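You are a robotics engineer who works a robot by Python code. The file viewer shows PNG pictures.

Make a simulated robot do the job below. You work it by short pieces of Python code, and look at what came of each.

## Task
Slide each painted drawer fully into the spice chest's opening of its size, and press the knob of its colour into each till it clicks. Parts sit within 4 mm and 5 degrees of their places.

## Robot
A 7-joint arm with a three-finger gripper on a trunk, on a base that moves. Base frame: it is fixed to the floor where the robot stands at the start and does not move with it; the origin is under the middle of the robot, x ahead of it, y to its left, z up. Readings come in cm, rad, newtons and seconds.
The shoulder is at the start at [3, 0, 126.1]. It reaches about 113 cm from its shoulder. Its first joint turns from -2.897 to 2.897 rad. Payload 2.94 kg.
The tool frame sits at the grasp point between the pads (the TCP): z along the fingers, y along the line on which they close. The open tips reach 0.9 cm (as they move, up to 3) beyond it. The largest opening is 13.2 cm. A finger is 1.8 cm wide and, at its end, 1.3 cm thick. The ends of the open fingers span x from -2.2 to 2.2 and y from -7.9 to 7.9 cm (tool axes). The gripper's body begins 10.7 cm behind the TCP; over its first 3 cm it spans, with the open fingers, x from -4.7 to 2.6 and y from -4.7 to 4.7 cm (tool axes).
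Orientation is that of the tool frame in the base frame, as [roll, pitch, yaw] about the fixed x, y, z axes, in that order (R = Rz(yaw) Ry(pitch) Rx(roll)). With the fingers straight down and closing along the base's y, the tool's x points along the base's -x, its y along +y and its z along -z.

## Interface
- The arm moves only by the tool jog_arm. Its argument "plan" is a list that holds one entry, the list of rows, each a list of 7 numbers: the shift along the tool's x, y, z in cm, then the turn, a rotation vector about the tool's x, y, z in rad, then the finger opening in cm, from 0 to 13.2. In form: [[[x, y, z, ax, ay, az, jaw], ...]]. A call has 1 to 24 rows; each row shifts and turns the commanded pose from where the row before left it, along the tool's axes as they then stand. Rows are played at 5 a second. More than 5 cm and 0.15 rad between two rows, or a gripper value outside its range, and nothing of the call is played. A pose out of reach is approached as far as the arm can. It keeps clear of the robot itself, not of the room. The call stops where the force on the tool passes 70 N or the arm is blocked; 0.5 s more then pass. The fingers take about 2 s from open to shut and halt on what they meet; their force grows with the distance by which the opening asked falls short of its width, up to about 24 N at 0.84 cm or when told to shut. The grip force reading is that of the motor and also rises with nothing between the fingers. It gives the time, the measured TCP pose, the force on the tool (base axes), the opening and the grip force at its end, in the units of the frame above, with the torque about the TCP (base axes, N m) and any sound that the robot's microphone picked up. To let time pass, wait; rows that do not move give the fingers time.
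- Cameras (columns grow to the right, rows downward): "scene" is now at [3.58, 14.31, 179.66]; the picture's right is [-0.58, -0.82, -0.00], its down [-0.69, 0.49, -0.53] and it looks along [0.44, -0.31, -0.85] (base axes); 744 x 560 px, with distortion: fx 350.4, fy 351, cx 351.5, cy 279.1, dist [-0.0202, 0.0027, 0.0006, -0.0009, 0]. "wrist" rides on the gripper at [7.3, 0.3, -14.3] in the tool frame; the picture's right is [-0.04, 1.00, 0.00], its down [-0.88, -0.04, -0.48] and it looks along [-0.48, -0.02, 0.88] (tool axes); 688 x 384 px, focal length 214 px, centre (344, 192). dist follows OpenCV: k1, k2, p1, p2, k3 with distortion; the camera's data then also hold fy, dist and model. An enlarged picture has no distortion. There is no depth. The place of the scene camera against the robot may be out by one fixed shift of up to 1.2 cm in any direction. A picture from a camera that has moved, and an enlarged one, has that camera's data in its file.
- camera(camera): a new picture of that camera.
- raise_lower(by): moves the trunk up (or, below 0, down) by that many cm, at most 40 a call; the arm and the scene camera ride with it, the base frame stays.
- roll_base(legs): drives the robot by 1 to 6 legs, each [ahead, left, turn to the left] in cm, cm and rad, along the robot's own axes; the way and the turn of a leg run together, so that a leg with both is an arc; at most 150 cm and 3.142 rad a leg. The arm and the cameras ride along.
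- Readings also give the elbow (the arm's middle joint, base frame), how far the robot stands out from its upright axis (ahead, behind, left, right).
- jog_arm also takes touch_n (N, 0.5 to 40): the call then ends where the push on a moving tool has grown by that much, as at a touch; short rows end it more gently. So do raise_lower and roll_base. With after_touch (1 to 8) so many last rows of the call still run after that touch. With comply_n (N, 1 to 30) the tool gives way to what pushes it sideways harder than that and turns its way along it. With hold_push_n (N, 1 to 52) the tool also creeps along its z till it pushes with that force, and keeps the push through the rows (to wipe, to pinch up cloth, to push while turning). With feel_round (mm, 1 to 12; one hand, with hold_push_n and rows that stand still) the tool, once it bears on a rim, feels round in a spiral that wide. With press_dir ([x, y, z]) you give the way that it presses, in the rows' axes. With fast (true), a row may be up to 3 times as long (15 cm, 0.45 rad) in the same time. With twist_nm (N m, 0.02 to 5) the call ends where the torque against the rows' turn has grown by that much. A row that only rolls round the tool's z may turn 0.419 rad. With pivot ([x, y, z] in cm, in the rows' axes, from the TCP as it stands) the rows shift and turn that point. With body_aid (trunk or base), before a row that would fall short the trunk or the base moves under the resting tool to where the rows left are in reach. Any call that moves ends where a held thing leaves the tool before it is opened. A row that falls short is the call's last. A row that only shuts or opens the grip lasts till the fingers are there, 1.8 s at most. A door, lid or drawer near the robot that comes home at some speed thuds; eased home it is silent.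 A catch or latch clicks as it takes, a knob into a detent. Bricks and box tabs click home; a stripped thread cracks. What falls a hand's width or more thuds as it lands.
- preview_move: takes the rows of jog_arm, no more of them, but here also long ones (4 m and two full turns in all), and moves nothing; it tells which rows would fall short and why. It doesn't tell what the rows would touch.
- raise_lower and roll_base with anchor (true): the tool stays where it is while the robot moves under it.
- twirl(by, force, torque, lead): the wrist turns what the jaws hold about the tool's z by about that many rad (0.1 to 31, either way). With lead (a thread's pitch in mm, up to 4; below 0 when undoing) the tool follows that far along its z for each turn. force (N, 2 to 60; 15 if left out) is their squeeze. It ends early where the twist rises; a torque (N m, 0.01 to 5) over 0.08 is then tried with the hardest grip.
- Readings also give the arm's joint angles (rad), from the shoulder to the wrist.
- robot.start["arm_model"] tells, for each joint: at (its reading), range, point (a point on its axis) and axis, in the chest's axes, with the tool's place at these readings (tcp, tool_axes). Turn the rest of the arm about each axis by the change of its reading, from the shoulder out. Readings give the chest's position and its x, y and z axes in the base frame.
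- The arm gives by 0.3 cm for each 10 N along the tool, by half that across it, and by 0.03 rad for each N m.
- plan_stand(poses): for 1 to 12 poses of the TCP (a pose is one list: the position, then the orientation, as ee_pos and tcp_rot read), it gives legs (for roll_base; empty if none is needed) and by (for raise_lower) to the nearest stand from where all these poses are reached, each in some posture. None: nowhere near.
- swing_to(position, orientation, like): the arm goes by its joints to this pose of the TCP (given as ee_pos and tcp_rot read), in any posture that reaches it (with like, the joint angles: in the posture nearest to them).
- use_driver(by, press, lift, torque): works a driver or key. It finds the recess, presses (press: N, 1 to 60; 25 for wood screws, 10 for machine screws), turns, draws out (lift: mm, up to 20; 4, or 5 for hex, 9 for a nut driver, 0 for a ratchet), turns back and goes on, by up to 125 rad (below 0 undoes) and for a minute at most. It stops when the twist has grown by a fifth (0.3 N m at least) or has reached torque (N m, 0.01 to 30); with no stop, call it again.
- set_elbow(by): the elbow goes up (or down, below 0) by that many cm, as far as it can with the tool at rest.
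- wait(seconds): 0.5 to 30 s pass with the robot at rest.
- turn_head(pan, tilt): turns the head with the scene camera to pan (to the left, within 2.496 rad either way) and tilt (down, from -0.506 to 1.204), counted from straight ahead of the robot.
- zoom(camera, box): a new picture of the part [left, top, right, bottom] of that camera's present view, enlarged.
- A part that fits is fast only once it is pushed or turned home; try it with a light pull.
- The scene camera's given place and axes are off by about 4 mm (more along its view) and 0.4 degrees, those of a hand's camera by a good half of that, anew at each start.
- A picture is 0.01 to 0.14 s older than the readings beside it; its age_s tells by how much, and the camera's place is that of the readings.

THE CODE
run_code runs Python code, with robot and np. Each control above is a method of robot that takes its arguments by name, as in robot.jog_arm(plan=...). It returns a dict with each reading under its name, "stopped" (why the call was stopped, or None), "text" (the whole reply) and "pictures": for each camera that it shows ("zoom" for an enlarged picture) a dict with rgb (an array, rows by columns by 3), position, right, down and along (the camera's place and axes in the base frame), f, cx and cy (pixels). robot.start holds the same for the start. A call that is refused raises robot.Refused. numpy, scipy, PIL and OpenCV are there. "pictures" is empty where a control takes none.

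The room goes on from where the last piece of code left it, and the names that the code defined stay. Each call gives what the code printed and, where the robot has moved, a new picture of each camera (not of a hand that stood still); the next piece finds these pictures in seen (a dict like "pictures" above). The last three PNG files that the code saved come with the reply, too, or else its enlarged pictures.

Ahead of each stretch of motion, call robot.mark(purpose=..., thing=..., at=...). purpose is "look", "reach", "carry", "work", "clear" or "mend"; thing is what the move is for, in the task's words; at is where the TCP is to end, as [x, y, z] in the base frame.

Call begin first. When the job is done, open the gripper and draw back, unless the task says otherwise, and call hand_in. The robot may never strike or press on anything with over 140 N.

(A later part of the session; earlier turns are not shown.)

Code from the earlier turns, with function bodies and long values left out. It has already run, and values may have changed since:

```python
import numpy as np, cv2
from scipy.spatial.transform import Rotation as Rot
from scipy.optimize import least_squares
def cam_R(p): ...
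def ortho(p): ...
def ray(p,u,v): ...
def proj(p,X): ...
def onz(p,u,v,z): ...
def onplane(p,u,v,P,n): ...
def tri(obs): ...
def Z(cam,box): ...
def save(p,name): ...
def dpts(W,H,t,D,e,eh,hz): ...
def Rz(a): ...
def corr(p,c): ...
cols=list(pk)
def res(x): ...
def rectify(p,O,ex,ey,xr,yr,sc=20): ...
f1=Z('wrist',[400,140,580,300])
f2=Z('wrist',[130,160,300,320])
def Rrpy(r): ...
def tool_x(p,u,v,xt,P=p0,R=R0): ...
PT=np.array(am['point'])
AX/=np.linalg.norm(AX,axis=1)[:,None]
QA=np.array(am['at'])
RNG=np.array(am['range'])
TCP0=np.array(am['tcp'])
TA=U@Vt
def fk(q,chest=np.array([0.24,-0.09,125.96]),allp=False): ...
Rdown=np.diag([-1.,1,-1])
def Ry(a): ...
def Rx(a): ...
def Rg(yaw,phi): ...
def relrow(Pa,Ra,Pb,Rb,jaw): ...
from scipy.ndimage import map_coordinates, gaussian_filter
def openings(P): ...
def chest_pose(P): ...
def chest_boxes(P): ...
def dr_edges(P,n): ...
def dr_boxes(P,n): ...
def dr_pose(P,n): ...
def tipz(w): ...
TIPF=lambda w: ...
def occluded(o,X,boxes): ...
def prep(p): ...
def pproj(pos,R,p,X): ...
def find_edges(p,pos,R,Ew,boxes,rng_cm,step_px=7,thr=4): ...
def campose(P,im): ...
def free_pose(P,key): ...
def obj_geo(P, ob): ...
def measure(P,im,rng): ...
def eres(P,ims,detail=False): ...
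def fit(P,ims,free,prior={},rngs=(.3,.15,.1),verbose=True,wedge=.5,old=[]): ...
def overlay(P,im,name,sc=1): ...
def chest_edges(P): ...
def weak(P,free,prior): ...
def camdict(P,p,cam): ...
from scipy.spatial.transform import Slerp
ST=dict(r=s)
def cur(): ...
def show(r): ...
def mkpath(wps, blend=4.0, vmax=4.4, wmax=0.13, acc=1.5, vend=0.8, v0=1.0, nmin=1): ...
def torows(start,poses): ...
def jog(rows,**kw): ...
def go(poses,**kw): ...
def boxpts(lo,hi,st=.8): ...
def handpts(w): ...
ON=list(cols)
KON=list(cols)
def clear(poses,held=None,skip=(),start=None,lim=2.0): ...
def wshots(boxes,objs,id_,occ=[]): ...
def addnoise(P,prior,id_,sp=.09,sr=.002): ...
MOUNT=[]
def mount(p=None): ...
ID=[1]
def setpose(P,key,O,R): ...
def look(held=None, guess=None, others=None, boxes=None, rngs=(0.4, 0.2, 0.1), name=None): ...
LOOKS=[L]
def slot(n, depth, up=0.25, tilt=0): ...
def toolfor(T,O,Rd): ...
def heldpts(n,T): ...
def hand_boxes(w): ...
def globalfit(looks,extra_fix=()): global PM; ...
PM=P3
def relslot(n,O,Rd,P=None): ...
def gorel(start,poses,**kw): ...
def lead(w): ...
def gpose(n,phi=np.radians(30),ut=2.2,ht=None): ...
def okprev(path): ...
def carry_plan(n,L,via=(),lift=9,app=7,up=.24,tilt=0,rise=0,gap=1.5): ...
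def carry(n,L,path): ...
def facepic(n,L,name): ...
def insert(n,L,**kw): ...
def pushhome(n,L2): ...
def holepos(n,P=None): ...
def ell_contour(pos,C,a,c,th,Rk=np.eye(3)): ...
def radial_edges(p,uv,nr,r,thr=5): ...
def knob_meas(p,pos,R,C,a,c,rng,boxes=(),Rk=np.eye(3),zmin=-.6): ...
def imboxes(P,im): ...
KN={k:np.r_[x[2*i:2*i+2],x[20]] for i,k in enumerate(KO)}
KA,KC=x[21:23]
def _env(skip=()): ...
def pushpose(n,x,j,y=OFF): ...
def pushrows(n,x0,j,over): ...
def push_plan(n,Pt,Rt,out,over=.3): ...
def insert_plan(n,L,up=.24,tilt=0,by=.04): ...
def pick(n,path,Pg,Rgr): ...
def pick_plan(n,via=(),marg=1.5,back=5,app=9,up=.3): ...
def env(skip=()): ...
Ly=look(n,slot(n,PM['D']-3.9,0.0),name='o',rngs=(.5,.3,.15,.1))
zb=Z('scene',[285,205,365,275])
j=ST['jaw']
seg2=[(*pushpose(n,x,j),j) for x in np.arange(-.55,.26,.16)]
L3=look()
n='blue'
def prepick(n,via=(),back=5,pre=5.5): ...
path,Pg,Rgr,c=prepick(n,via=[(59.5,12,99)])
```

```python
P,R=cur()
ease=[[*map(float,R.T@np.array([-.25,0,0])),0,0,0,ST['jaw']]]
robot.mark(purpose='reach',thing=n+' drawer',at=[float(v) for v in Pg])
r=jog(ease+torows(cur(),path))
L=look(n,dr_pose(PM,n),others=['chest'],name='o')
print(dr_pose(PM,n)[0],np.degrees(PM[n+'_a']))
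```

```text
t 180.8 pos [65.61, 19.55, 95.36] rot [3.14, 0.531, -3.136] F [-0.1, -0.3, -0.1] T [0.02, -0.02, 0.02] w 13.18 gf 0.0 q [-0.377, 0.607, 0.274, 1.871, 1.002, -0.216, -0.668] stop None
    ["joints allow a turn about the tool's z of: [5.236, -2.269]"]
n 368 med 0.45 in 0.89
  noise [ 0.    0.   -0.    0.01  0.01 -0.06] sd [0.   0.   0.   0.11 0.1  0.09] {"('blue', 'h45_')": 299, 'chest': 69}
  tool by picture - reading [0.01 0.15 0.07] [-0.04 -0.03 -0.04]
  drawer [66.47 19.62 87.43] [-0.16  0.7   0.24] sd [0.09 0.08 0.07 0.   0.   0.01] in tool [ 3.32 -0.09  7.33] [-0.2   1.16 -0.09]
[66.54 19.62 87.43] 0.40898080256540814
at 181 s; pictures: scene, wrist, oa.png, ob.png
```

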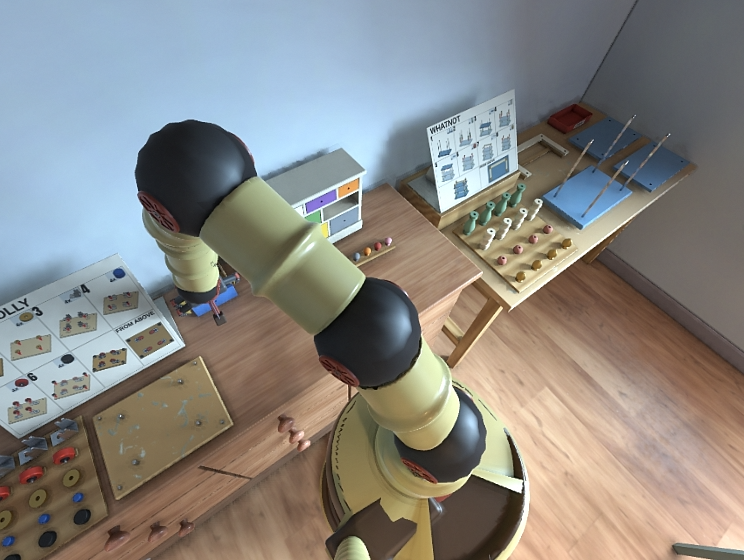

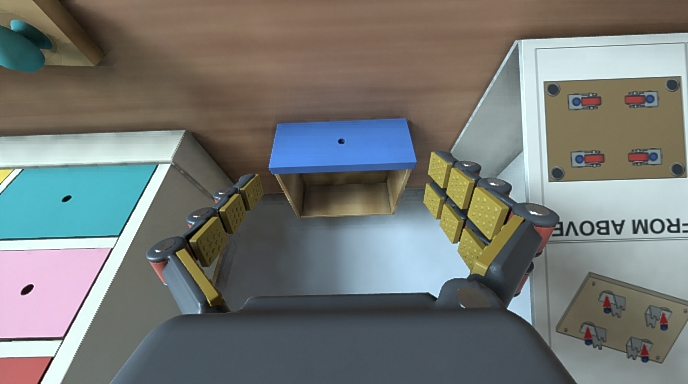

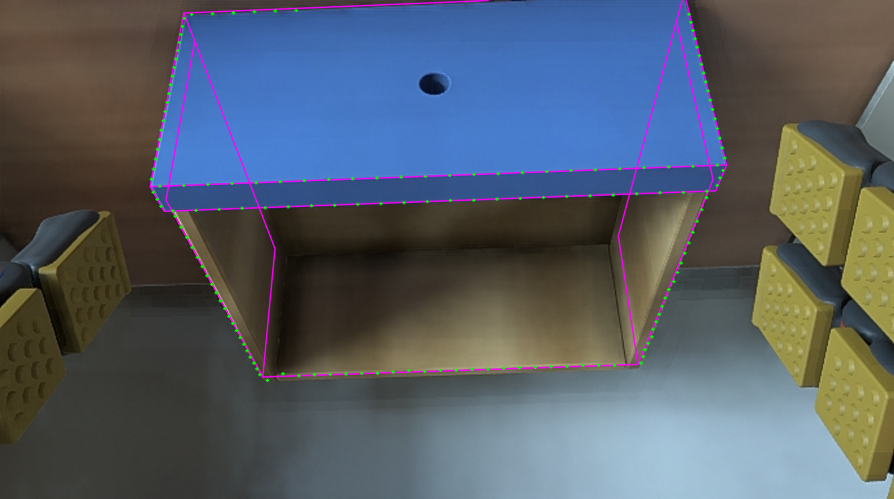

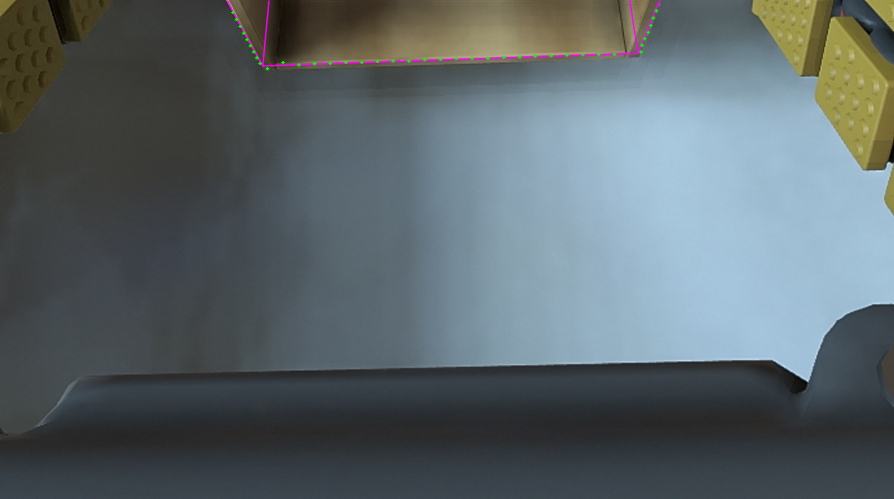

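```python
O0,Rd0=dr_pose(PM,n);Tg=(Rgr.T@(O0-Pg),Rgr.T@Rd0);Pg2,Rg2=toolfor(Tg,L['O'],Rd0)
path=mkpath([(L['Pt'],L['Rt'],13.2),(Pg2,Rg2,13.2)],vmax=2,vend=.6,v0=.8,acc=1)
r=gorel((L['Pt'],L['Rt']),path+[(Pg2,Rg2,PM[n+'_W']-1)])
assert not r['stopped'] and abs(r['grip_width']-PM[n+'_W'])<.5
ON.remove(n);P,R=cur();L=look(n,(P+R@Tg[0],R@Tg[1]));LOOKS.append(L)
path,c=carry_plan(n,L,lift=[-7,0,8],via=[(51,9,102.5)],app=4,rise=0.3)
print(np.array([p[0] for p in path]))
```

```text
t 183.3 pos [68.25, 19.51, 90.95] rot [-3.139, 0.527, -3.135] F [0.9, 0.9, 1.3] T [0.02, 0.01, -0.02] w 12.61 gf 23.0 q [-0.36, 0.71, 0.302, 1.756, 0.951, -0.218, -0.63] stop None
    ["joints allow a turn about the tool's z of: [5.236, -2.443]"]
n 391 med 0.3 in 0.84
  noise [ 0.    0.   -0.    0.01 -0.02 -0.1 ] sd [0.   0.   0.   0.18 0.1  0.16] {"('blue', 'h46_')": 361, 'chest': 30}
  tool by picture - reading [-0.06  0.01  0.  ] [ 0.02  0.23 -0.13]
  drawer [66.57 19.51 87.45] [0.06 0.28 0.35] sd [0.14 0.17 0.1  0.   0.   0.01] in tool [ 3.15 -0.    2.23] [0.16 0.24 0.17]
rows 17 clearance {('hand', 'table'): (1.39, 0.0), ('held', 'table'): (-0.01, 0.0), ('held', 'chest'): (1.5, 17.0)}
[[ 67.6   19.51  91.7 ]
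 [ 65.96  19.51  93.56]
 [ 63.31  19.39  96.5 ]
 [ 60.11  17.97  99.05]
 [ 57.04  15.2  100.41]
 [ 54.26  11.99 101.38]
 [ 52.31   8.17 102.12]
 [ 51.39   3.94 102.56]
 [ 51.37  -0.42 102.72]
 [ 51.54  -4.78 102.82]
 [ 51.71  -9.15 102.92]
 [ 51.89 -13.51 103.02]
 [ 52.06 -17.87 103.12]
 [ 52.43 -22.01 103.2 ]
 [ 54.05 -24.42 103.14]
 [ 55.74 -24.93 103.02]
 [ 56.34 -24.94 102.98]]
at 183 s; pictures: scene, wrist, 349_zoom.png, 350_zoom.png, 351_zoom.png
```

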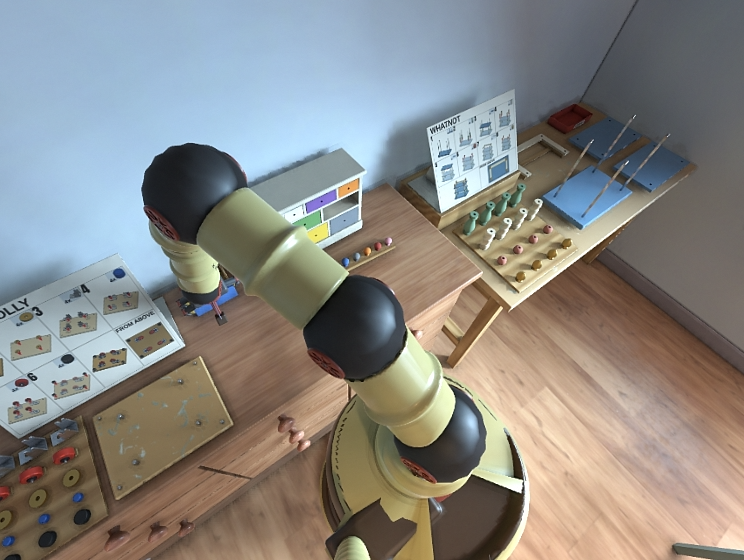

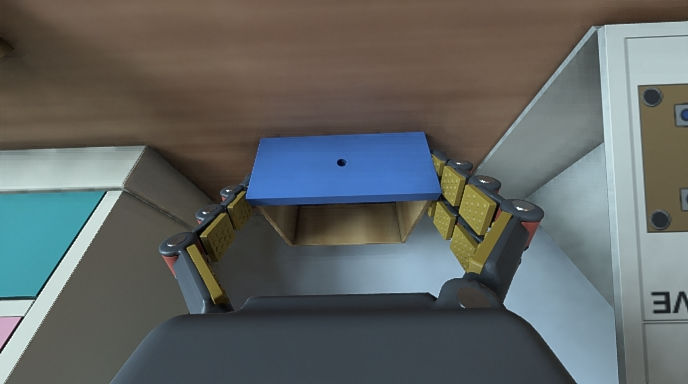

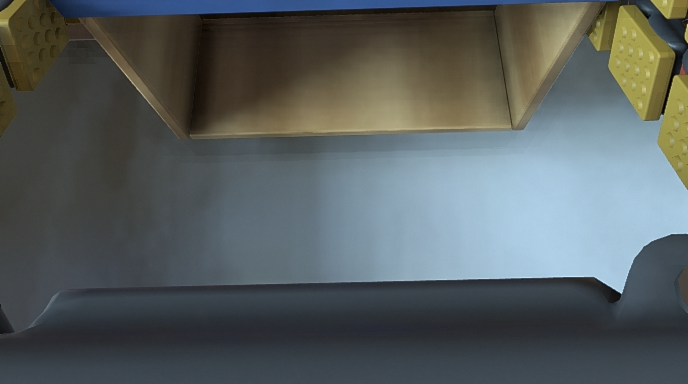

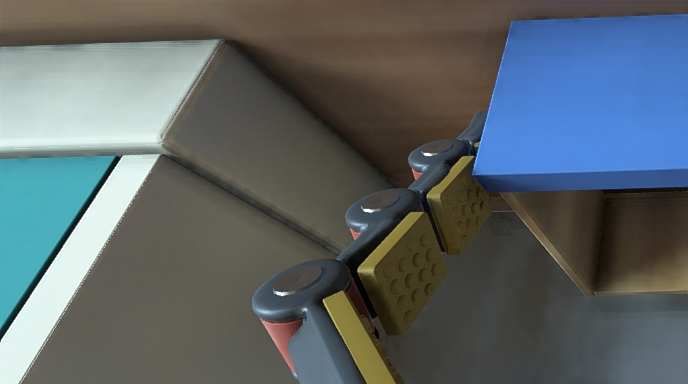

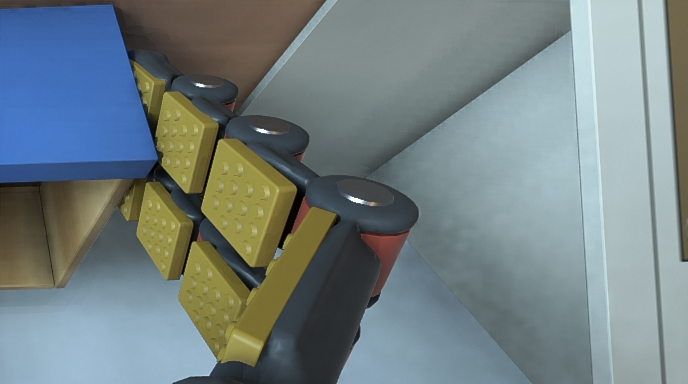

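```python
L=carry(n,L,path)
```

```text
t 188.1 pos [56.11, -25.11, 102.64] rot [3.14, 0.518, 3.14] F [-0.3, 0.1, -1.0] T [0.01, 0.05, 0.02] w 12.61 gf 23.5 q [0.564, 0.483, 0.099, 2.147, -1.421, -0.274, 0.915] stop None
    ["joints allow a turn about the tool's z of: [2.094, -5.061]"]
   off aim [-0.23 -0.17 -0.34] [0.24 0.56 0.13]
n 694 med 0.36 in 0.91
  noise [-0.    0.   -0.    0.02 -0.03 -0.12] sd [0.   0.   0.   0.03 0.03 0.03] {"('blue', 'h47_')": 374, 'chest': 320}
  tool by picture - reading [-0.01  0.1   0.04] [-0.01 -0.15 -0.14]
  drawer [ 54.49 -25.01  99.18] [0.39 0.39 0.22] sd [0.03 0.02 0.02 0.   0.   0.  ] in tool [ 3.14 -0.01  2.24] [0.32 0.23 0.4 ]
  rear [-1.75 -0.02 -0.13] front [-12.82  -0.06  -0.05] ang [0.39 0.39 0.23] play 0.26 0.17
at 188 s; pictures: scene, wrist, oa.png, ob.png
```

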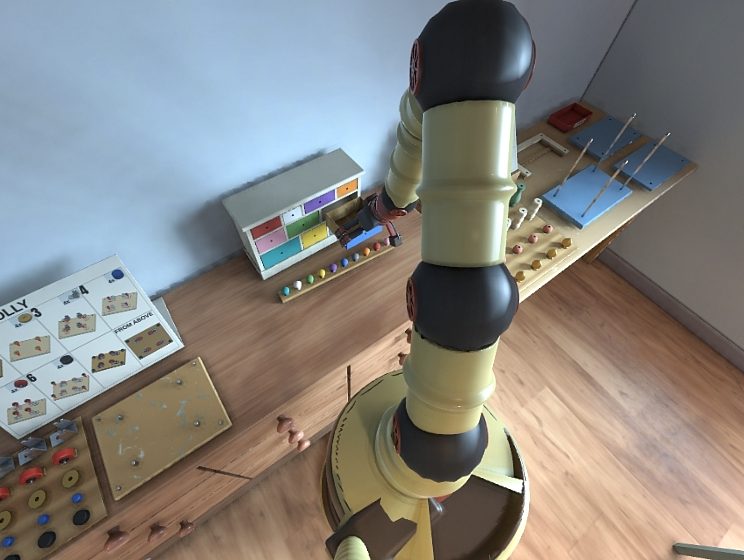

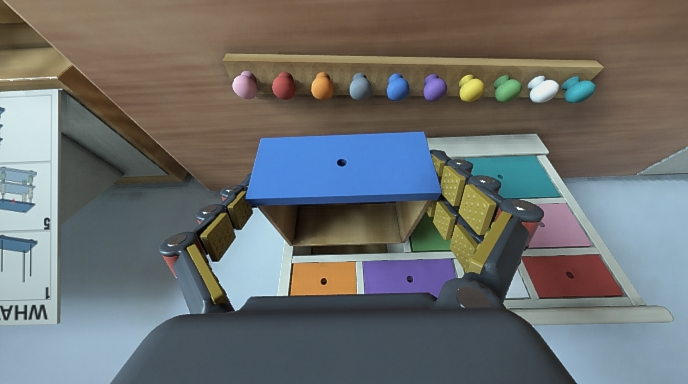

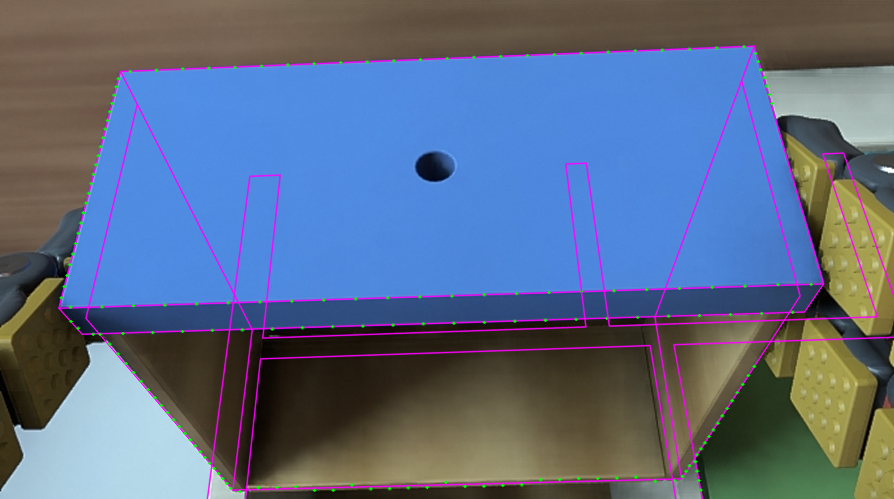

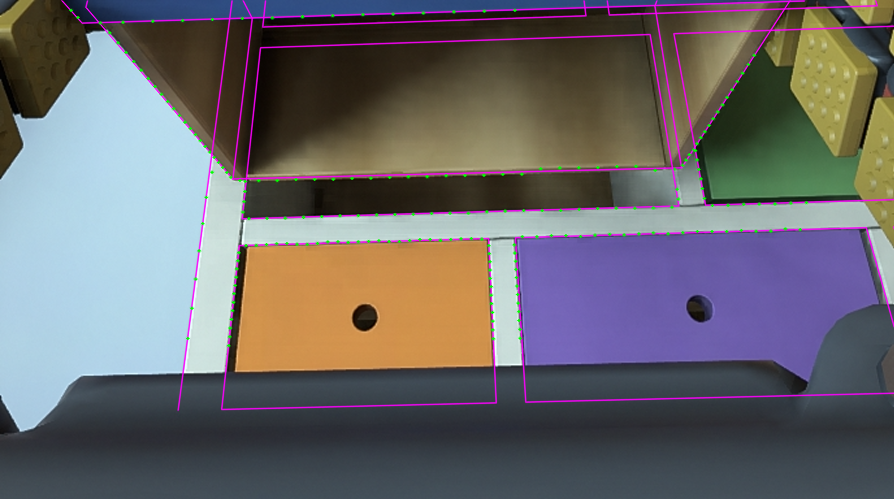

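```python
L2=insert(n,L,by=0.02);L3=pushhome(n,L2)
```

```text
t 191.8 pos [64.3, -24.89, 102.64] rot [-3.137, 0.529, 3.135] F [-0.6, -0.2, -1.6] T [-0.01, 0.06, -0.04] w 12.61 gf 23.0 q [0.478, 0.632, -0.03, 2.03, -1.669, -0.227, 1.258] stop None
    ["joints allow a turn about the tool's z of: [1.745, -5.236]"]
n 768 med 0.43 in 0.9
  noise [ 0.    0.   -0.   -0.02 -0.09  0.01] sd [0.   0.   0.   0.02 0.03 0.01] {"('blue', 'h48_')": 229, 'chest': 539}
  tool by picture - reading [-0.08  0.09  0.14] [-0.06 -0.19 -0.14]
  drawer [ 62.64 -24.8   99.27] [-0.02 -0.3  -0.32] sd [0.01 0.01 0.01 0.   0.   0.  ] in tool [3.15 0.   2.23] [0.27 0.2  0.33]
  rear [6.4  0.09 0.1 ] front [-4.67  0.15  0.04] ang [-0.02 -0.3  -0.31] play 0.26 0.17
rows 24 clearance {('hand', 'chest'): (-0.0, 23.0)}
t 194.3 pos [58.37, -28.37, 103.28] rot [3.133, 0.518, -3.135] F [-0.3, 0.0, 0.2] T [0.0, 0.01, -0.01] w 8.17 gf 0.2 q [0.599, 0.572, -0.003, 2.093, -1.696, -0.297, 1.159] stop None
    ["joints allow a turn about the tool's z of: [1.745, -5.061]"]
t 198.1 pos [63.87, -28.28, 103.1] rot [-3.133, 0.519, -3.136] F [-1.8, 0.4, -0.8] T [-0.01, -0.02, 0.04] w 8.17 gf 0.1 q [0.538, 0.66, -0.058, 1.998, -1.852, -0.264, 1.381] stop stopped in row 15: the force on the tool changed by as much as was asked; the commanded pose now lies on the row's line, as far along as the tool got
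    ["joints allow a turn about the tool's z of: [1.571, -5.236]", "stopped in row 15: the force on the tool changed by as much as was asked; the commanded pose now lies on the row's line, as far along as the tool got"]
n 743 med 0.51 in 0.93
  noise [ 0.   -0.   -0.   -0.04 -0.04 -0.07] sd [0.   0.   0.   0.01 0.02 0.01] {'chest': 743}
  tool by picture - reading [-0.12 -0.08 -0.11] [-0.   -0.19 -0.12]
  lead past face -0.06
at 198 s; pictures: scene, wrist, face.png
```

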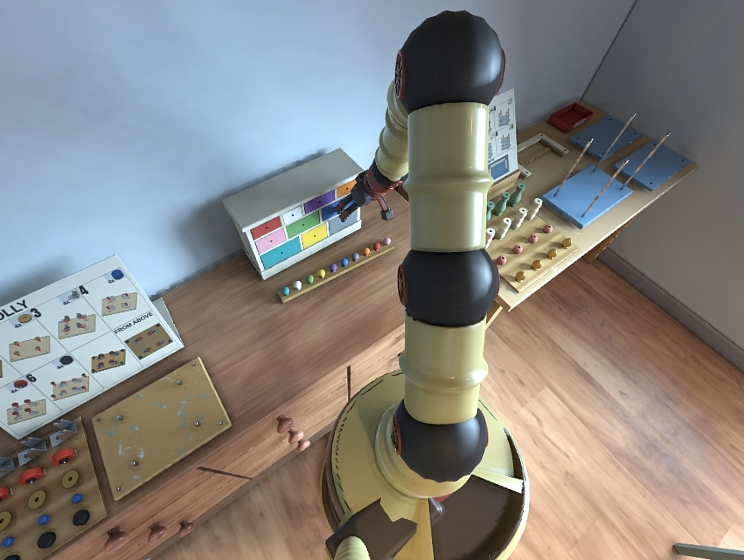

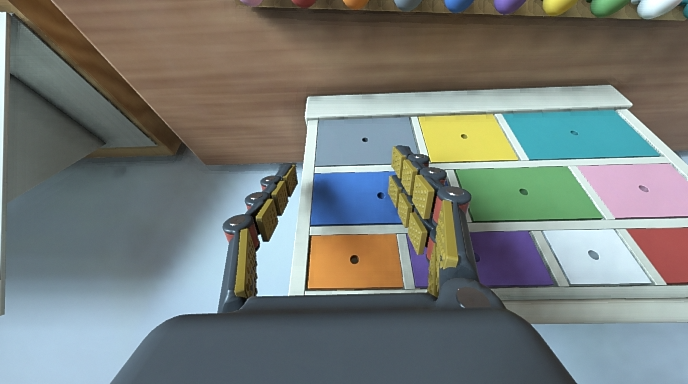

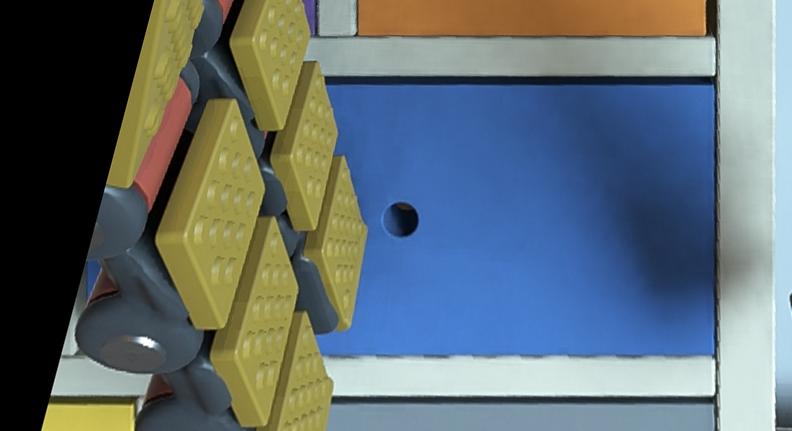

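```python
def qcam(P,im):
    pos,R=campose(P,im);p=im['p'];return dict(position=pos,right=R[0],down=R[1],along=R[2],f=p['f'],cx=p['cx'],cy=p['cy'],rgb=p['rgb'])
def find_hole(q,n,dx=0,guess=None,r0=.35):
    # rectify the drawer's front round the hole and fit a circle to its rim
    Oc,Rc=chest_pose(PM);h=(holepos(n) if guess is None else guess)+Rc[:,0]*dx;sc=50;E=.9
    uv=proj(q,[h+Rc@[0,a,b] for a in(-.7,.7) for b in(-.7,.7)]);Hh,Ww=q['rgb'].shape[:2]
    if uv.min()<0 or uv[:,0].max()>Ww or uv[:,1].max()>Hh: return None
    q2=dict(q);q2['cx']=q['cx']-.5;q2['cy']=q['cy']-.5
    im=rectify(q2,h,-Rc[:,1],[0,0,-1],(-E,E),(-E,E),sc).astype(float)
    g=np.stack([gaussian_filter(im[...,c],1.2) for c in range(3)])
    th=np.linspace(0,2*np.pi,40,endpoint=False);U=np.c_[np.cos(th),np.sin(th)]
    def samp(pts): return np.stack([map_coordinates(g[c],[(pts[...,1]+E)*sc,(pts[...,0]+E)*sc],order=1,mode='nearest') for c in range(3)])
    gr=np.arange(-.34,.35,.02);C=np.stack(np.meshgrid(gr,gr),-1).reshape(-1,1,2)
    S=np.sqrt(np.linalg.norm(samp(C+U*(r0+.05))-samp(C+U*(r0-.05)),axis=0)).mean(1);c=C[S.argmax(),0]
    rr=np.arange(r0-.09,r0+.09,.005);pts=c+U[:,None,:]*rr[None,:,None];d=np.linalg.norm(samp(pts+U[:,None,:]*.015)-samp(pts-U[:,None,:]*.015),axis=0)
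    e=c+U*rr[d.argmax(1)][:,None];wt=d.max(1);wt=np.minimum(wt/np.median(wt),1)
    o=least_squares(lambda x:(np.linalg.norm(e-x[:2],axis=1)-x[2])*wt/.015,[*c,r0],loss='cauchy')
    return h-Rc[:,1]*o.x[0]+np.array([0,0,-o.x[1]]),o.x[2],np.median(np.abs(o.fun))*.015,S.max()
HOLE={}
hz=[Z('wrist',b) for b in([300,110,480,210],[300,190,480,290],[440,110,688,248],[440,170,688,308])]
for k in cols:
    for p in hz:
        q=qcam(L3['P'],dict(p=p,cam='wrist',id=L3['id']))
        if occluded(q['position'],holepos(k)[None]+np.array([[0,.4,0],[0,-.4,0],[0,0,0]]),[(L3['Pt'],L3['Rt'],lo,hi) for lo,hi in hand_boxes(8.17)]).any(): continue
        f=find_hole(q,k)
        if f: print(k,f[0]-holepos(k),np.round(f[1:],3));HOLE[k]=f[0]
zh=Z('scene',[325,120,445,230]);q=camdict(PM,zh,'scene');P,R=cur()
a=np.array(zh['rgb'],np.uint8).copy()
def drawpts(a,q,X,col):
    for u in proj(q,X): cv2.circle(a,(int(u[0]),int(u[1])),1,col,-1)
an=np.linspace(0,2*np.pi,60)
for z,rad in((-14,4.7),(-20,4.5),(-26.8,4.5)): drawpts(a,q,np.c_[rad*np.cos(an),rad*np.sin(an),np.full(60,z)]@R.T+P,(255,0,255))
drawpts(a,q,np.array([[x,y,z] for x in(5.8,8.8) for y in(-1.5,1.5) for z in(-17,-14)])@R.T+P,(0,255,0))
save(a,'zh.png')
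```

```text
blue [-0.   -0.08  0.02] [ 0.35  0.   10.95]
yellow [-0.   -0.05 -0.  ] [ 0.35  0.   12.14]
yellow [-0.   -0.05 -0.  ] [ 0.35  0.01 12.07]
grey [-0.   -0.08  0.01] [ 0.34  0.   12.55]
white [0.   0.04 0.03] [ 0.35  0.01 11.92]
pink [-0.   -0.14  0.04] [ 0.35  0.01 10.8 ]
pink [-0.   -0.14  0.04] [ 0.35  0.01 10.63]
orange [0.   0.1  0.03] [ 0.35  0.   11.51]
green [0.   0.07 0.04] [0.35 0.   9.78]
green [0.   0.07 0.04] [0.35 0.01 9.7 ]
teal [-0.   -0.15  0.02] [0.34 0.01 9.19]
at 198 s; pictures: zh.png
```

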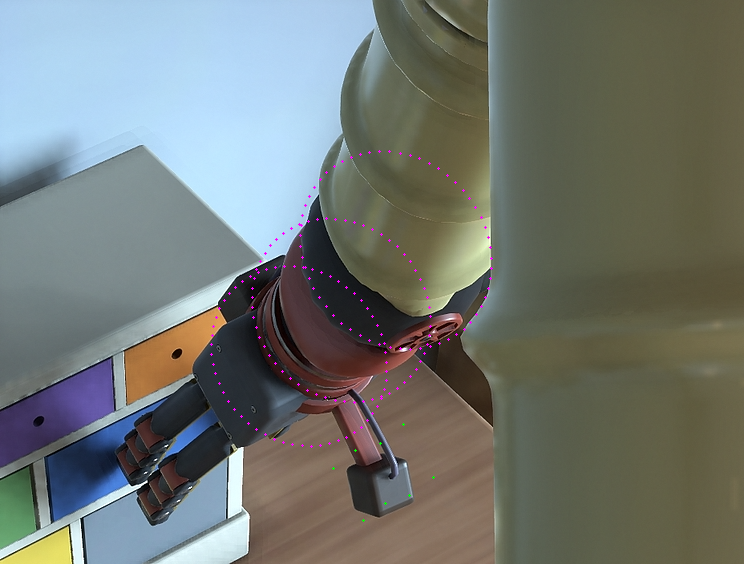

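```python
def fkJ(q,chest=np.array([0.22,-0.07,125.96])):
    R=np.eye(3);t=np.zeros(3);pts=[];axs=[]
    for i in range(7):
        pts.append(R@PT[i]+t);axs.append(R@AX[i])
        Ri=Rot.from_rotvec(AX[i]*(q[i]-QA[i])).as_matrix();t=R@(PT[i]-Ri@PT[i])+t;R=R@Ri
    P=R@TCP0+t;J=np.array([np.r_[np.cross(a,P-p)/100,a*.3] for p,a in zip(pts,axs)]).T
    return P+chest,R@TA,J,np.array(pts)+chest
def follow(q,poses,sub=2,lam=.01):
    q=np.array(q,float);out=[];Pa,Ra,_,_=fkJ(q)
    for P,R,j in poses:
        for k in range(1,sub+1):
            f=k/sub;Pt=Pa*(1-f)+P*f;Rt=Ra@Rot.from_rotvec(Rot.from_matrix(Ra.T@R).as_rotvec()*f).as_matrix()
            for it in range(8):
                Pc,Rc,J,_=fkJ(q);e=np.r_[(Pt-Pc)/100,.3*Rot.from_matrix(Rt@Rc.T).as_rotvec()]
                q=np.clip(q+J.T@np.linalg.solve(J@J.T+lam**2*np.eye(6),e),RNG[:,0],RNG[:,1])
        out.append(np.r_[q,np.linalg.norm(e)*100]);Pa,Ra=P,R
    return np.array(out)
RACKYAW=np.arctan2(-(KN['teal']-KN['pink'])[0],(KN['teal']-KN['pink'])[1]);print(np.degrees(RACKYAW))
SIDE=1   # camera to the left
def Rk(psi,phi,rho): return Rz(psi)@Ry(-phi)@Rdown@Rz(rho)
RPICK=Rk(RACKYAW,0,SIDE*np.pi/2);RINS=Rk(PM['cyaw'],np.pi/2,SIDE*np.pi/2);print(RPICK,RINS)
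ZK=2.3  # knob head centre along the tool's z
def az(P): return np.arctan2(P[1]-.1,P[0]-3.0)
def sm(x): x=np.clip(x,0,1);return x*x*(3-2*x)
def bez(Ps,t):
    Ps=[np.array(p,float) for p in Ps]
    while len(Ps)>1: Ps=[a*(1-t)+b*t for a,b in zip(Ps,Ps[1:])]
    return Ps[0]
def swingwps(Pa,Pb,rise=1.0,n=40):
    # from above the rack (fingers down) to before the hole (fingers level); the wrist bends in the arm's plane where it passes straight
    C=[Pa,Pa+[-.5,0,5],Pb+[-5,0,rise],Pb];W=[]
    for t in np.linspace(0,1,n):
        P=bez(C,t);phi=np.pi/2*np.clip(t/.93,0,1);f=sm((phi-np.radians(45))/np.radians(45))
        psi=az(P)*(1-f)+PM['cyaw']*f
        rho=SIDE*np.pi/2+(psi-RACKYAW)*np.cos(phi)**1.0
        W.append((P,Rk(psi,phi,rho)))
    return W
def poly(wps,vmax=4.4,wmax=.13,acc=1.5,vend=.8,v0=1.0):
    P=np.array([w[0] for w in wps]);Rs=Rot.from_matrix([w[1] for w in wps]);J=[w[2] for w in wps]
    d=np.r_[0,np.cumsum(np.maximum(np.maximum(np.linalg.norm(np.diff(P,axis=0),axis=1),(Rs[:-1].inv()*Rs[1:]).magnitude()*vmax/wmax),1e-6))];N=1
    while True:
        k=np.arange(N);v=np.minimum(vmax,np.minimum(v0+acc*k,vend+acc*.8*(N-1-k)))
        if v.sum()>=d[-1]: break
        N+=1
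    ss=np.minimum(np.cumsum(v)/v.sum()*d[-1],d[-1]);Ro=Slerp(d,Rs)(ss).as_matrix()
    return [(np.array([np.interp(x,d,P[:,k]) for k in range(3)]),Ro[i],float(np.interp(x,d,J))) for i,x in enumerate(ss)]
def kpick(n): return KN[n]+[0,0,ZK],RPICK
CAMBOX=((3,-1.8,-18),(10,1.8,-13.5));WR=5.0
# first move: from the blue drawer to above the blue knob
n='blue';P,R=cur();Pk,_=kpick(n);q0=ST['r']['joint angles']
for SIDE in(1,-1):
    RPICK=Rk(RACKYAW,0,SIDE*np.pi/2)
    W=[(P,R,8.2)];C=[P+[-1.5,0,0],P+[-6,0,0],Pk+[0,0,8],Pk+[0,0,3]]
    for t in np.linspace(0,1,40):
        Pp=bez(C,t);f=np.clip(t/.9,0,1);phi=np.radians(30)*(1-sm((f-.15)/.85));psi=az(Pp)*sm(f/.4)*1.25
        rho=SIDE*np.pi/2*f+(psi-RACKYAW*f)*np.cos(phi);W.append((Pp,Rk(psi,phi,rho),8.2+(3.8-8.2)*f))
    path=poly(W,v0=.5,vend=.6);clear(path,start=(P,R,8.2));print(okprev(path));Q=follow(q0,path);print(Q)
    for k in('blue',):
        Pi=HOLE[k]-np.array([7,0,0]);RINS=Rk(PM['cyaw'],np.pi/2,SIDE*np.pi/2)
        p2=poly([(a,b,2.3) for a,b in swingwps(Pk+[0,0,3],Pi)]);print(follow(Q[-1,:7],p2))
```

```text
-3.7152106977045807
[[ 0.06  1.    0.  ]
 [ 1.   -0.06  0.  ]
 [ 0.    0.   -1.  ]] [[ 0.  0.  1.]
 [ 1.  0. -0.]
 [-0.  1. -0.]]
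rows 18 clearance {('hand', 'chest'): (0.25, 0.0), ('hand', 'k_blue'): (1.63, 18.0), ('hand', 'k_grey'): (1.79, 18.0), ('hand', 'k_purple'): (1.78, 18.0)}
True
[[ 0.54  0.67 -0.06  1.99 -1.88 -0.27  1.41  0.  ]
 [ 0.55  0.65 -0.05  2.02 -1.81 -0.27  1.36  0.  ]
 [ 0.55  0.63 -0.03  2.04 -1.72 -0.24  1.37  0.  ]
 [ 0.52  0.59  0.02  2.05 -1.51 -0.18  1.29  0.  ]
 [ 0.49  0.51  0.14  2.01 -1.25 -0.1   1.17  0.  ]
 [ 0.45  0.44  0.26  1.96 -1.13 -0.01  1.19  0.  ]
 [ 0.42  0.56  0.03  2.08 -1.    0.05  1.2   0.  ]
 [ 0.41  0.67 -0.17  2.17 -0.47  0.11  0.79  0.  ]
 [ 0.4   0.68 -0.18  2.15 -0.22  0.18  0.66  0.  ]
 [ 0.39  0.69 -0.19  2.12 -0.11  0.26  0.67  0.  ]
 [ 0.38  0.71 -0.19  2.09 -0.06  0.33  0.74  0.  ]
 [ 0.38  0.73 -0.19  2.06 -0.03  0.41  0.83  0.  ]
 [ 0.37  0.75 -0.2   2.03 -0.02  0.47  0.93  0.  ]
 [ 0.36  0.78 -0.2   2.01 -0.01  0.51  1.05  0.  ]
 [ 0.35  0.8  -0.19  2.   -0.    0.54  1.17  0.  ]
 [ 0.35  0.81 -0.19  1.99  0.    0.54  1.26  0.  ]
 [ 0.34  0.82 -0.18  1.99  0.    0.52  1.29  0.  ]
 [ 0.34  0.83 -0.18  1.99  0.    0.51  1.29  0.  ]]
[[ 0.34  0.81 -0.18  2.01  0.    0.47  1.29  0.  ]
 [ 0.34  0.78 -0.17  2.06  0.    0.38  1.29  0.  ]
 [ 0.35  0.73 -0.16  2.14  0.    0.23  1.29  0.  ]
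 [ 0.35  0.68 -0.14  2.22  0.02  0.05  1.28  0.  ]
 [ 0.36  0.65 -0.12  2.29 -0.01 -0.12  1.31  0.  ]
 [ 0.37  0.63 -0.09  2.35 -0.   -0.31  1.32  0.  ]
 [ 0.38  0.63 -0.06  2.39 -0.   -0.49  1.33  0.  ]
 [ 0.39  0.64 -0.03  2.42 -0.   -0.69  1.35  0.  ]
 [ 0.42  0.67 -0.    2.43 -0.05 -0.88  1.39  0.  ]
 [ 0.47  0.71  0.03  2.43 -0.15 -1.05  1.44  0.  ]
 [ 0.53  0.76  0.05  2.41 -0.28 -1.2   1.47  0.  ]
 [ 0.59  0.81  0.07  2.37 -0.41 -1.33  1.49  0.  ]
 [ 0.65  0.87  0.09  2.32 -0.54 -1.44  1.49  0.  ]
 [ 0.69  0.94  0.1   2.26 -0.65 -1.55  1.49  0.  ]
 [ 0.7   0.99  0.1   2.2  -0.7  -1.63  1.48  0.  ]
 [ 0.7   1.03  0.1   2.17 -0.71 -1.69  1.47  0.  ]
 [ 0.69  1.03  0.1   2.15 -0.69 -1.68  1.48  0.  ]]
rows 18 clearance {('hand', 'chest'): (0.25, 0.0), ('hand', 'k_blue'): (1.63, 18.0), ('hand', 'k_grey'): (1.8, 18.0), ('hand', 'k_purple'): (1.8, 18.0)}
True
[[ 0.54  0.67 -0.06  1.99 -1.88 -0.27  1.41  0.  ]
 [ 0.55  0.65 -0.04  2.01 -1.81 -0.27  1.3   0.  ]
 [ 0.55  0.62 -0.01  2.03 -1.72 -0.24  1.12  0.  ]
 [ 0.52  0.55  0.09  2.01 -1.51 -0.17  0.83  0.  ]
 [ 0.48  0.44  0.27  1.94 -1.37 -0.08  0.61  0.  ]
 [ 0.44  0.45  0.24  1.97 -1.41  0.    0.58  0.  ]
 [ 0.42  0.67 -0.18  2.19 -1.06  0.05  0.15  0.04]
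 [ 0.41  0.67 -0.19  2.17 -0.48  0.1  -0.54  0.  ]
 [ 0.4   0.68 -0.19  2.15 -0.23  0.17 -0.89  0.  ]
 [ 0.39  0.69 -0.19  2.13 -0.13  0.24 -1.1   0.  ]
 [ 0.39  0.71 -0.2   2.1  -0.07  0.32 -1.26  0.  ]
 [ 0.38  0.73 -0.2   2.07 -0.04  0.39 -1.39  0.  ]
 [ 0.37  0.75 -0.21  2.04 -0.02  0.46 -1.51  0.  ]
 [ 0.36  0.78 -0.21  2.02 -0.01  0.51 -1.63  0.  ]
 [ 0.35  0.8  -0.2   2.   -0.    0.54 -1.74  0.  ]
 [ 0.35  0.81 -0.2   1.99  0.    0.54 -1.83  0.  ]
 [ 0.34  0.82 -0.19  1.99  0.    0.52 -1.85  0.  ]
 [ 0.34  0.83 -0.19  1.99  0.    0.51 -1.85  0.  ]]
[[ 0.34  0.82 -0.19  2.01  0.    0.47 -1.85  0.  ]
 [ 0.34  0.78 -0.18  2.07  0.    0.38 -1.85  0.  ]
 [ 0.35  0.73 -0.17  2.15  0.    0.23 -1.85  0.  ]
 [ 0.35  0.69 -0.15  2.23  0.02  0.05 -1.86  0.  ]
 [ 0.36  0.65 -0.13  2.29 -0.01 -0.12 -1.83  0.  ]
 [ 0.37  0.64 -0.1   2.35 -0.   -0.31 -1.83  0.  ]
 [ 0.38  0.63 -0.08  2.4  -0.   -0.49 -1.81  0.  ]
 [ 0.39  0.65 -0.05  2.43 -0.   -0.69 -1.79  0.  ]
 [ 0.42  0.68 -0.01  2.44 -0.05 -0.88 -1.75  0.  ]
 [ 0.47  0.72  0.02  2.44 -0.15 -1.05 -1.7   0.  ]
 [ 0.53  0.76  0.04  2.42 -0.28 -1.21 -1.67  0.  ]
 [ 0.59  0.82  0.06  2.38 -0.41 -1.33 -1.65  0.  ]
 [ 0.65  0.88  0.07  2.33 -0.54 -1.44 -1.65  0.  ]
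 [ 0.69  0.94  0.08  2.26 -0.65 -1.55 -1.65  0.  ]
 [ 0.7   1.    0.09  2.21 -0.7  -1.63 -1.66  0.  ]
 [ 0.7   1.03  0.09  2.17 -0.71 -1.69 -1.67  0.  ]
 [ 0.69  1.04  0.08  2.16 -0.69 -1.68 -1.66  0.  ]]
at 198 s; pictures: scene, wrist
```

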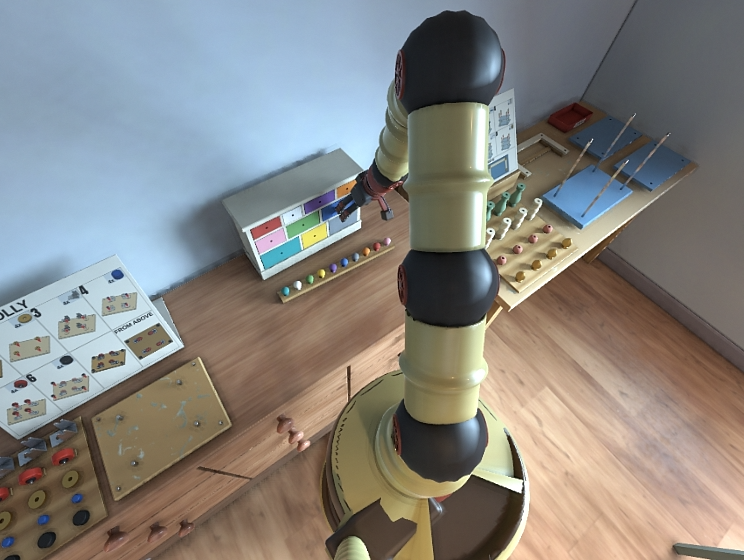

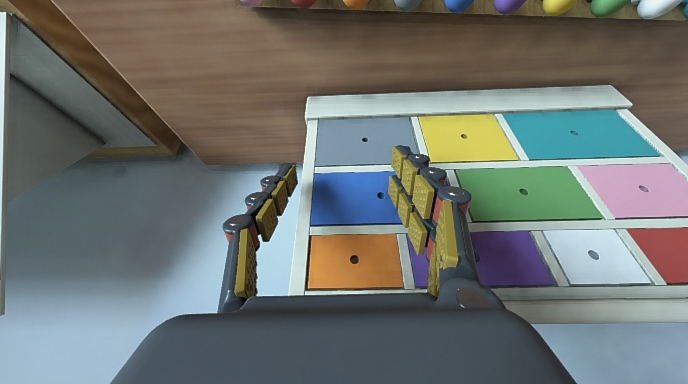

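```python
SIDE=1;RPICK=Rk(RACKYAW,0,np.pi/2);RINS=Rk(PM['cyaw'],np.pi/2,np.pi/2)
JO=3.5
W=[(P,R,8.2)];C=[P+[-1.5,0,0],P+[-6,0,0],Pk+[0,0,8],Pk+[0,0,3]]
for t in np.linspace(0,1,40):
    Pp=bez(C,t);f=np.clip(t/.9,0,1);phi=np.radians(30)*(1-sm((f-.15)/.85));psi=az(Pp)*sm(f/.4)*(1+.25*(1-f))
    rho=SIDE*np.pi/2*f+(psi-RACKYAW*f)*np.cos(phi);W.append((Pp,Rk(psi,phi,rho),8.2+(JO-8.2)*f))
path=poly(W,v0=.5,vend=.6);clear(path,start=(P,R,8.2));print(follow(q0,path)[-1])
p2=poly([(a,b,2.3) for a,b in swingwps(Pk+[0,0,3],HOLE['blue']-np.array([7,0,0]))])
allp=path[1::2]+p2[1::2]+p2[-1:]
t=robot.preview_move(plan=[torows(cur(),allp)])['text'];print(t)
assert t=='every row is in reach' and okprev(path)
robot.mark(purpose='reach',thing='blue knob',at=[float(v) for v in Pk])
r=go(path)
kz=Z('wrist',[290,130,410,210]);save(kz,'kz.png')
```

```text
rows 18 clearance {('hand', 'chest'): (0.25, 0.0), ('hand', 'k_blue'): (1.59, 18.0), ('hand', 'k_grey'): (1.74, 18.0), ('hand', 'k_purple'): (1.74, 18.0)}
[ 0.34  0.83 -0.19  1.99  0.    0.51  1.29  0.  ]
every row is in reach
t 203.0 pos [56.67, -18.87, 95.7] rot [3.138, 0.003, 1.497] F [0.0, 0.6, -0.1] T [0.02, 0.0, 0.01] w 3.46 gf 0.1 q [0.342, 0.775, -0.108, 1.974, 0.002, 0.49, 1.302] stop None
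    ["joints allow a turn about the tool's z of: [1.571, -4.189]"]
   off aim [ 0.02  0.12 -0.09] [-0.19 -0.19 -0.51]
at 203 s; pictures: scene, wrist, kz.png
```

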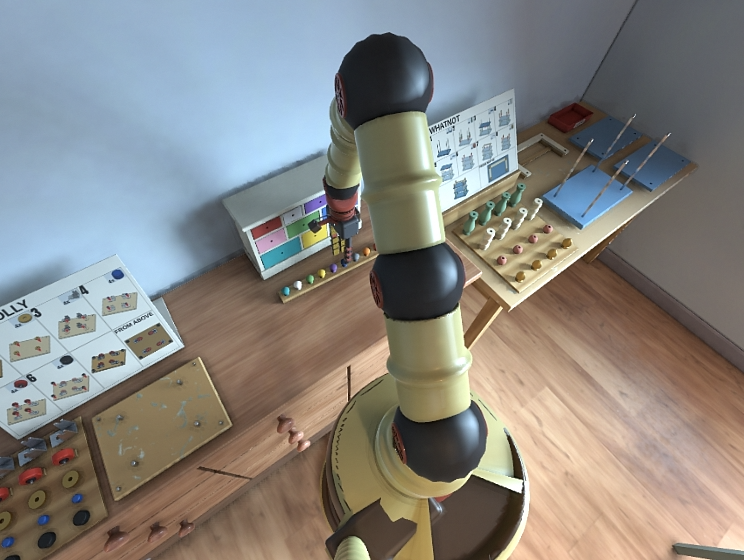

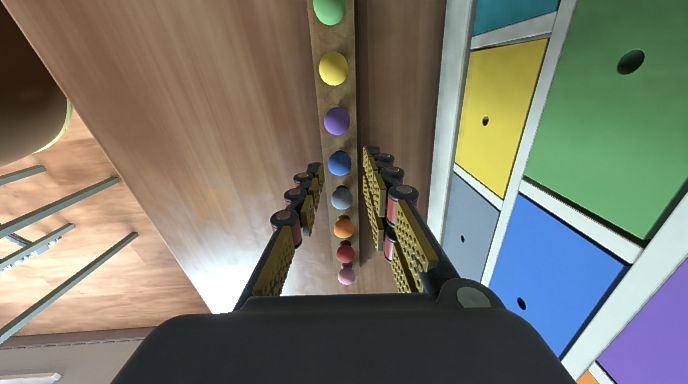

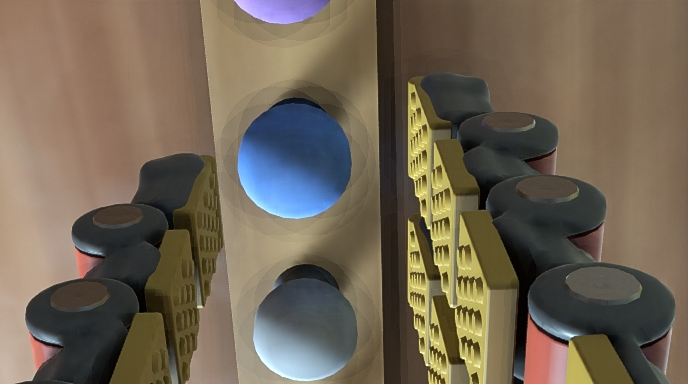

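```python
def handeye():
    m=np.mean(MOUNT,0);c=np.array([PM[f'cw{j}'] for j in range(6)]);Rct=Rot.from_rotvec(m[3:]).as_matrix()
    return m[:3]+Rct.T@c[3:]+HE_FIX,Rot.from_rotvec(c[:3]).as_matrix()@Rct
HE_FIX=np.zeros(3)
def toolfromcam(pos,Rc):
    ct,Rct=handeye();Rt=Rc.T@Rct;return pos-Rt@ct,Rt
def klook(n,name=None):
    ID[0]+=1;i=ID[0];P=dict(PM);pr={};nk=addnoise(P,pr,i,.25,.004)
    ims=wshots([[410,0,688,155],[410,150,688,305]],['chest'],i)
    P,sd=fit(P,ims,nk,pr,rngs=(.4,.2,.1),verbose=False)
    kims=wshots([[270,120,410,198],[250,20,430,120],[270,190,410,268]],[],i)
    Pm,Rm=cur();pos,Rc=campose(P,ims[0]);Pt,Rt=toolfromcam(pos,Rc)
    bx=[(Pt,Rt,lo,hi) for lo,hi in hand_boxes(ST['r']['grip_width'])];res={}
    for k in KON:
        x=KN[k].copy();ms=[]
        for rg in(.45,.25,.12):
            ms=[(im['p'],m) for im in kims for m in[knob_meas(im['p'],pos,Rc,x,KA,KC,rg,bx)] if m and len(m[0])>24]
            if not ms: break
            def f(x):
                r=[]
                for p,(th,uv,nr) in ms:
                    X,_=ell_contour(pos,x,KA,KC,th);u,dz=pproj(pos,Rc,p,X);r.append(((u-uv)*nr).sum(1)*dz/p['f']/.03)
                return np.r_[np.concatenate(r),(x[2]-KN[k][2])/.01]
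            o=least_squares(f,x,loss='cauchy');x=o.x
        if ms: res[k]=x;print('   ',k,x-KN[k],len(o.fun),round(np.median(np.abs(o.fun))*.03,3),end=';')
    print('\n  tool by picture - reading',Pt-Pm,np.degrees(Rot.from_matrix(Rt@Rm.T).as_rotvec()),'n',sum(len(im['m'].get('chest',[])) for im in ims))
    print('  knob in tool',Rt.T@(res[n]-Pt),'tool tilt',np.degrees(Rot.from_matrix(Rt@RPICK.T).as_rotvec()))
    if name: overlay(P,ims[0],name+'a.png',1.3)
    return dict(P=P,ims=ims,kims=kims,Pt=Pt,Rt=Rt,K=res,id=i,Pm=Pm,Rm=Rm)
K=klook('blue','o')
q=qcam(K['P'],dict(p=kz,cam='wrist',id=K['id']))
for lab,uv,xt in[('near tip x+',(410,79),2.2),('near tip x-',(409,186),.4),('far tip',(409,219),-.4),('far tip -',(408,305),-2.2),('thumb tip +',(214,157),.9),('thumb tip -',(223,251),-.9),('thumb base -',(200,307),-.9),('near base -',(424,232),.4)]:
    print(lab,tool_x(q,*uv,xt,K['Pt'],K['Rt']))
print(handeye()[0])
```

```text
blue [-0.08 -0.01 -0.57] 49 0.008;    yellow [-0.09 -0.02 -0.  ] 49 0.047;    grey [-0.03  0.41 -0.  ] 36 0.012;    orange [-0.01  0.57 -0.  ] 48 0.03;
  tool by picture - reading [ 0.24  0.14 -0.52] [ 0.78 -0.48  0.11] n 144
  knob in tool [-0.36 -0.38  5.25] tool tilt [ 0.59 -0.67 -0.41]
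near tip x+ [2.2  1.7  2.16]
near tip x- [0.4  1.68 1.95]
far tip [-0.4   1.71  2.36]
far tip - [-2.2   1.71  2.45]
thumb tip + [ 0.9  -1.65  2.35]
thumb tip - [-0.9  -1.65  2.35]
thumb base - [-0.9  -1.85  0.28]
near base - [0.4  1.76 0.08]
[  7.15   0.38 -14.33]
at 203 s; pictures: oa.png
```

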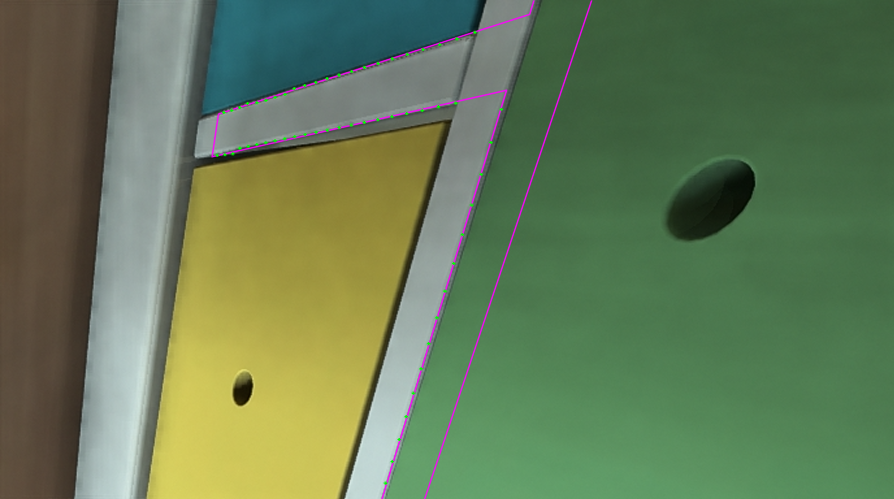

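```python
def readcam(p):
    # camera pose from both readings (tool and camera), with the fitted mount
    Pm,Rm=cur();ct,Rct=handeye();pa,Ra=Pm+Rm@ct,Rct@Rm.T
    pb,Rb=campose(PM,dict(p=p,cam='wrist'));pb=pb+Rm@HE_FIX
    return (pa+pb)/2,Rot.from_matrix([Ra,Rb]).mean().as_matrix()
def klook(n,name=None):
    kims=wshots([[270,120,410,198],[250,20,430,120],[270,190,410,268]],[],None)
    Pm,Rm=cur();pos,Rc=readcam(kims[0]['p']);Pt,Rt=toolfromcam(pos,Rc)
    bx=[(Pt,Rt,lo,hi) for lo,hi in hand_boxes(ST['r']['grip_width'])];ks=list(KON)
    x=np.zeros(3+2*len(ks))
    def C(x,i): return KN[ks[i]]+x[:3]+np.r_[x[3+2*i:5+2*i],0]
    for rg in(.4,.2,.1):
        ms=[(im['p'],i,m) for im in kims for i in range(len(ks)) for m in[knob_meas(im['p'],pos,Rc,C(x,i),KA,KC,rg,bx)] if m and len(m[0])>28]
        def f(x):
            r=[]
            for p,i,(th,uv,nr) in ms:
                X,_=ell_contour(pos,C(x,i),KA,KC,th);u,dz=pproj(pos,Rc,p,X);r.append(((u-uv)*nr).sum(1)*dz/p['f']/.03)
            e=np.concatenate(r);e=.5*np.sign(e)*np.sqrt(np.log1p(e**2))
            return np.r_[e,x[:2]/.4,x[2]/.06,x[3:]/.03]
        o=least_squares(f,x);x=o.x
    seen_=sorted({i for p,i,m in ms});i=ks.index(n);assert i in seen_
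    print('  common shift',x[:3],'own',{ks[i]:tuple(np.round(x[3+2*i:5+2*i],2).tolist()) for i in seen_})
    Kc=C(x,i);print('  knob in tool',Rt.T@(Kc-Pt),'tool tilt',np.degrees(Rot.from_matrix(Rt@RPICK.T).as_rotvec()),'tool',Pt-Pm)
    if name:
        a=np.array(kims[0]['p']['rgb'],np.uint8).copy()
        for i in seen_:
            X,_=ell_contour(pos,C(x,i),KA,KC,np.linspace(0,6.28,60))
            for u in pproj(pos,Rc,kims[0]['p'],X)[0]: cv2.circle(a,(int(u[0]),int(u[1])),1,(255,0,255),-1)
        save(a,name)
    return dict(Pt=Pt,Rt=Rt,Kc=Kc,kims=kims,pos=pos,Rc=Rc,shift=x[:3])
K=klook('blue','k.png')
# pad corners in the wide-open pictures, on the pad planes
ct,Rct=handeye()
def tool_y(p,u,v,y):
    d=Rct.T@np.array([(u-p['cx'])/p['f'],(v-p['cy'])/p['f'],1]);return ct+d*(y-ct[1])/d[1]
print(np.round(np.mean(MOUNT,0),3),np.round(np.std(MOUNT,0),3))
pw=LOOKS[-2]['ims'][3]['p'];pw2=LOOKS[-2]['ims'][2]['p']
save(cv2.resize(np.array(f1['rgb'],np.uint8)[10:260,170:420],None,fx=3.6,fy=3.6,interpolation=cv2.INTER_CUBIC),'fa.png')
save(cv2.resize(np.array(f2['rgb'],np.uint8)[20:270,250:500],None,fx=3.6,fy=3.6,interpolation=cv2.INTER_CUBIC),'fb.png')
```

```text
common shift [-0.37 -0.2  -0.12] own {'blue': (0.01, -0.02), 'yellow': (-0.03, -0.01), 'grey': (-0.0, -0.01), 'red': (0.01, 0.02), 'orange': (0.01, 0.02)}
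  knob in tool [-0.35 -0.38  5.26] tool tilt [-0.14 -0.21 -0.5 ] tool [ 0.   -0.   -0.07]
[  7.33   0.31 -14.29   0.38   0.4   -1.58] [0.11 0.1  0.08 0.   0.   0.  ]
at 203 s; pictures: k.png, fa.png, fb.png
```

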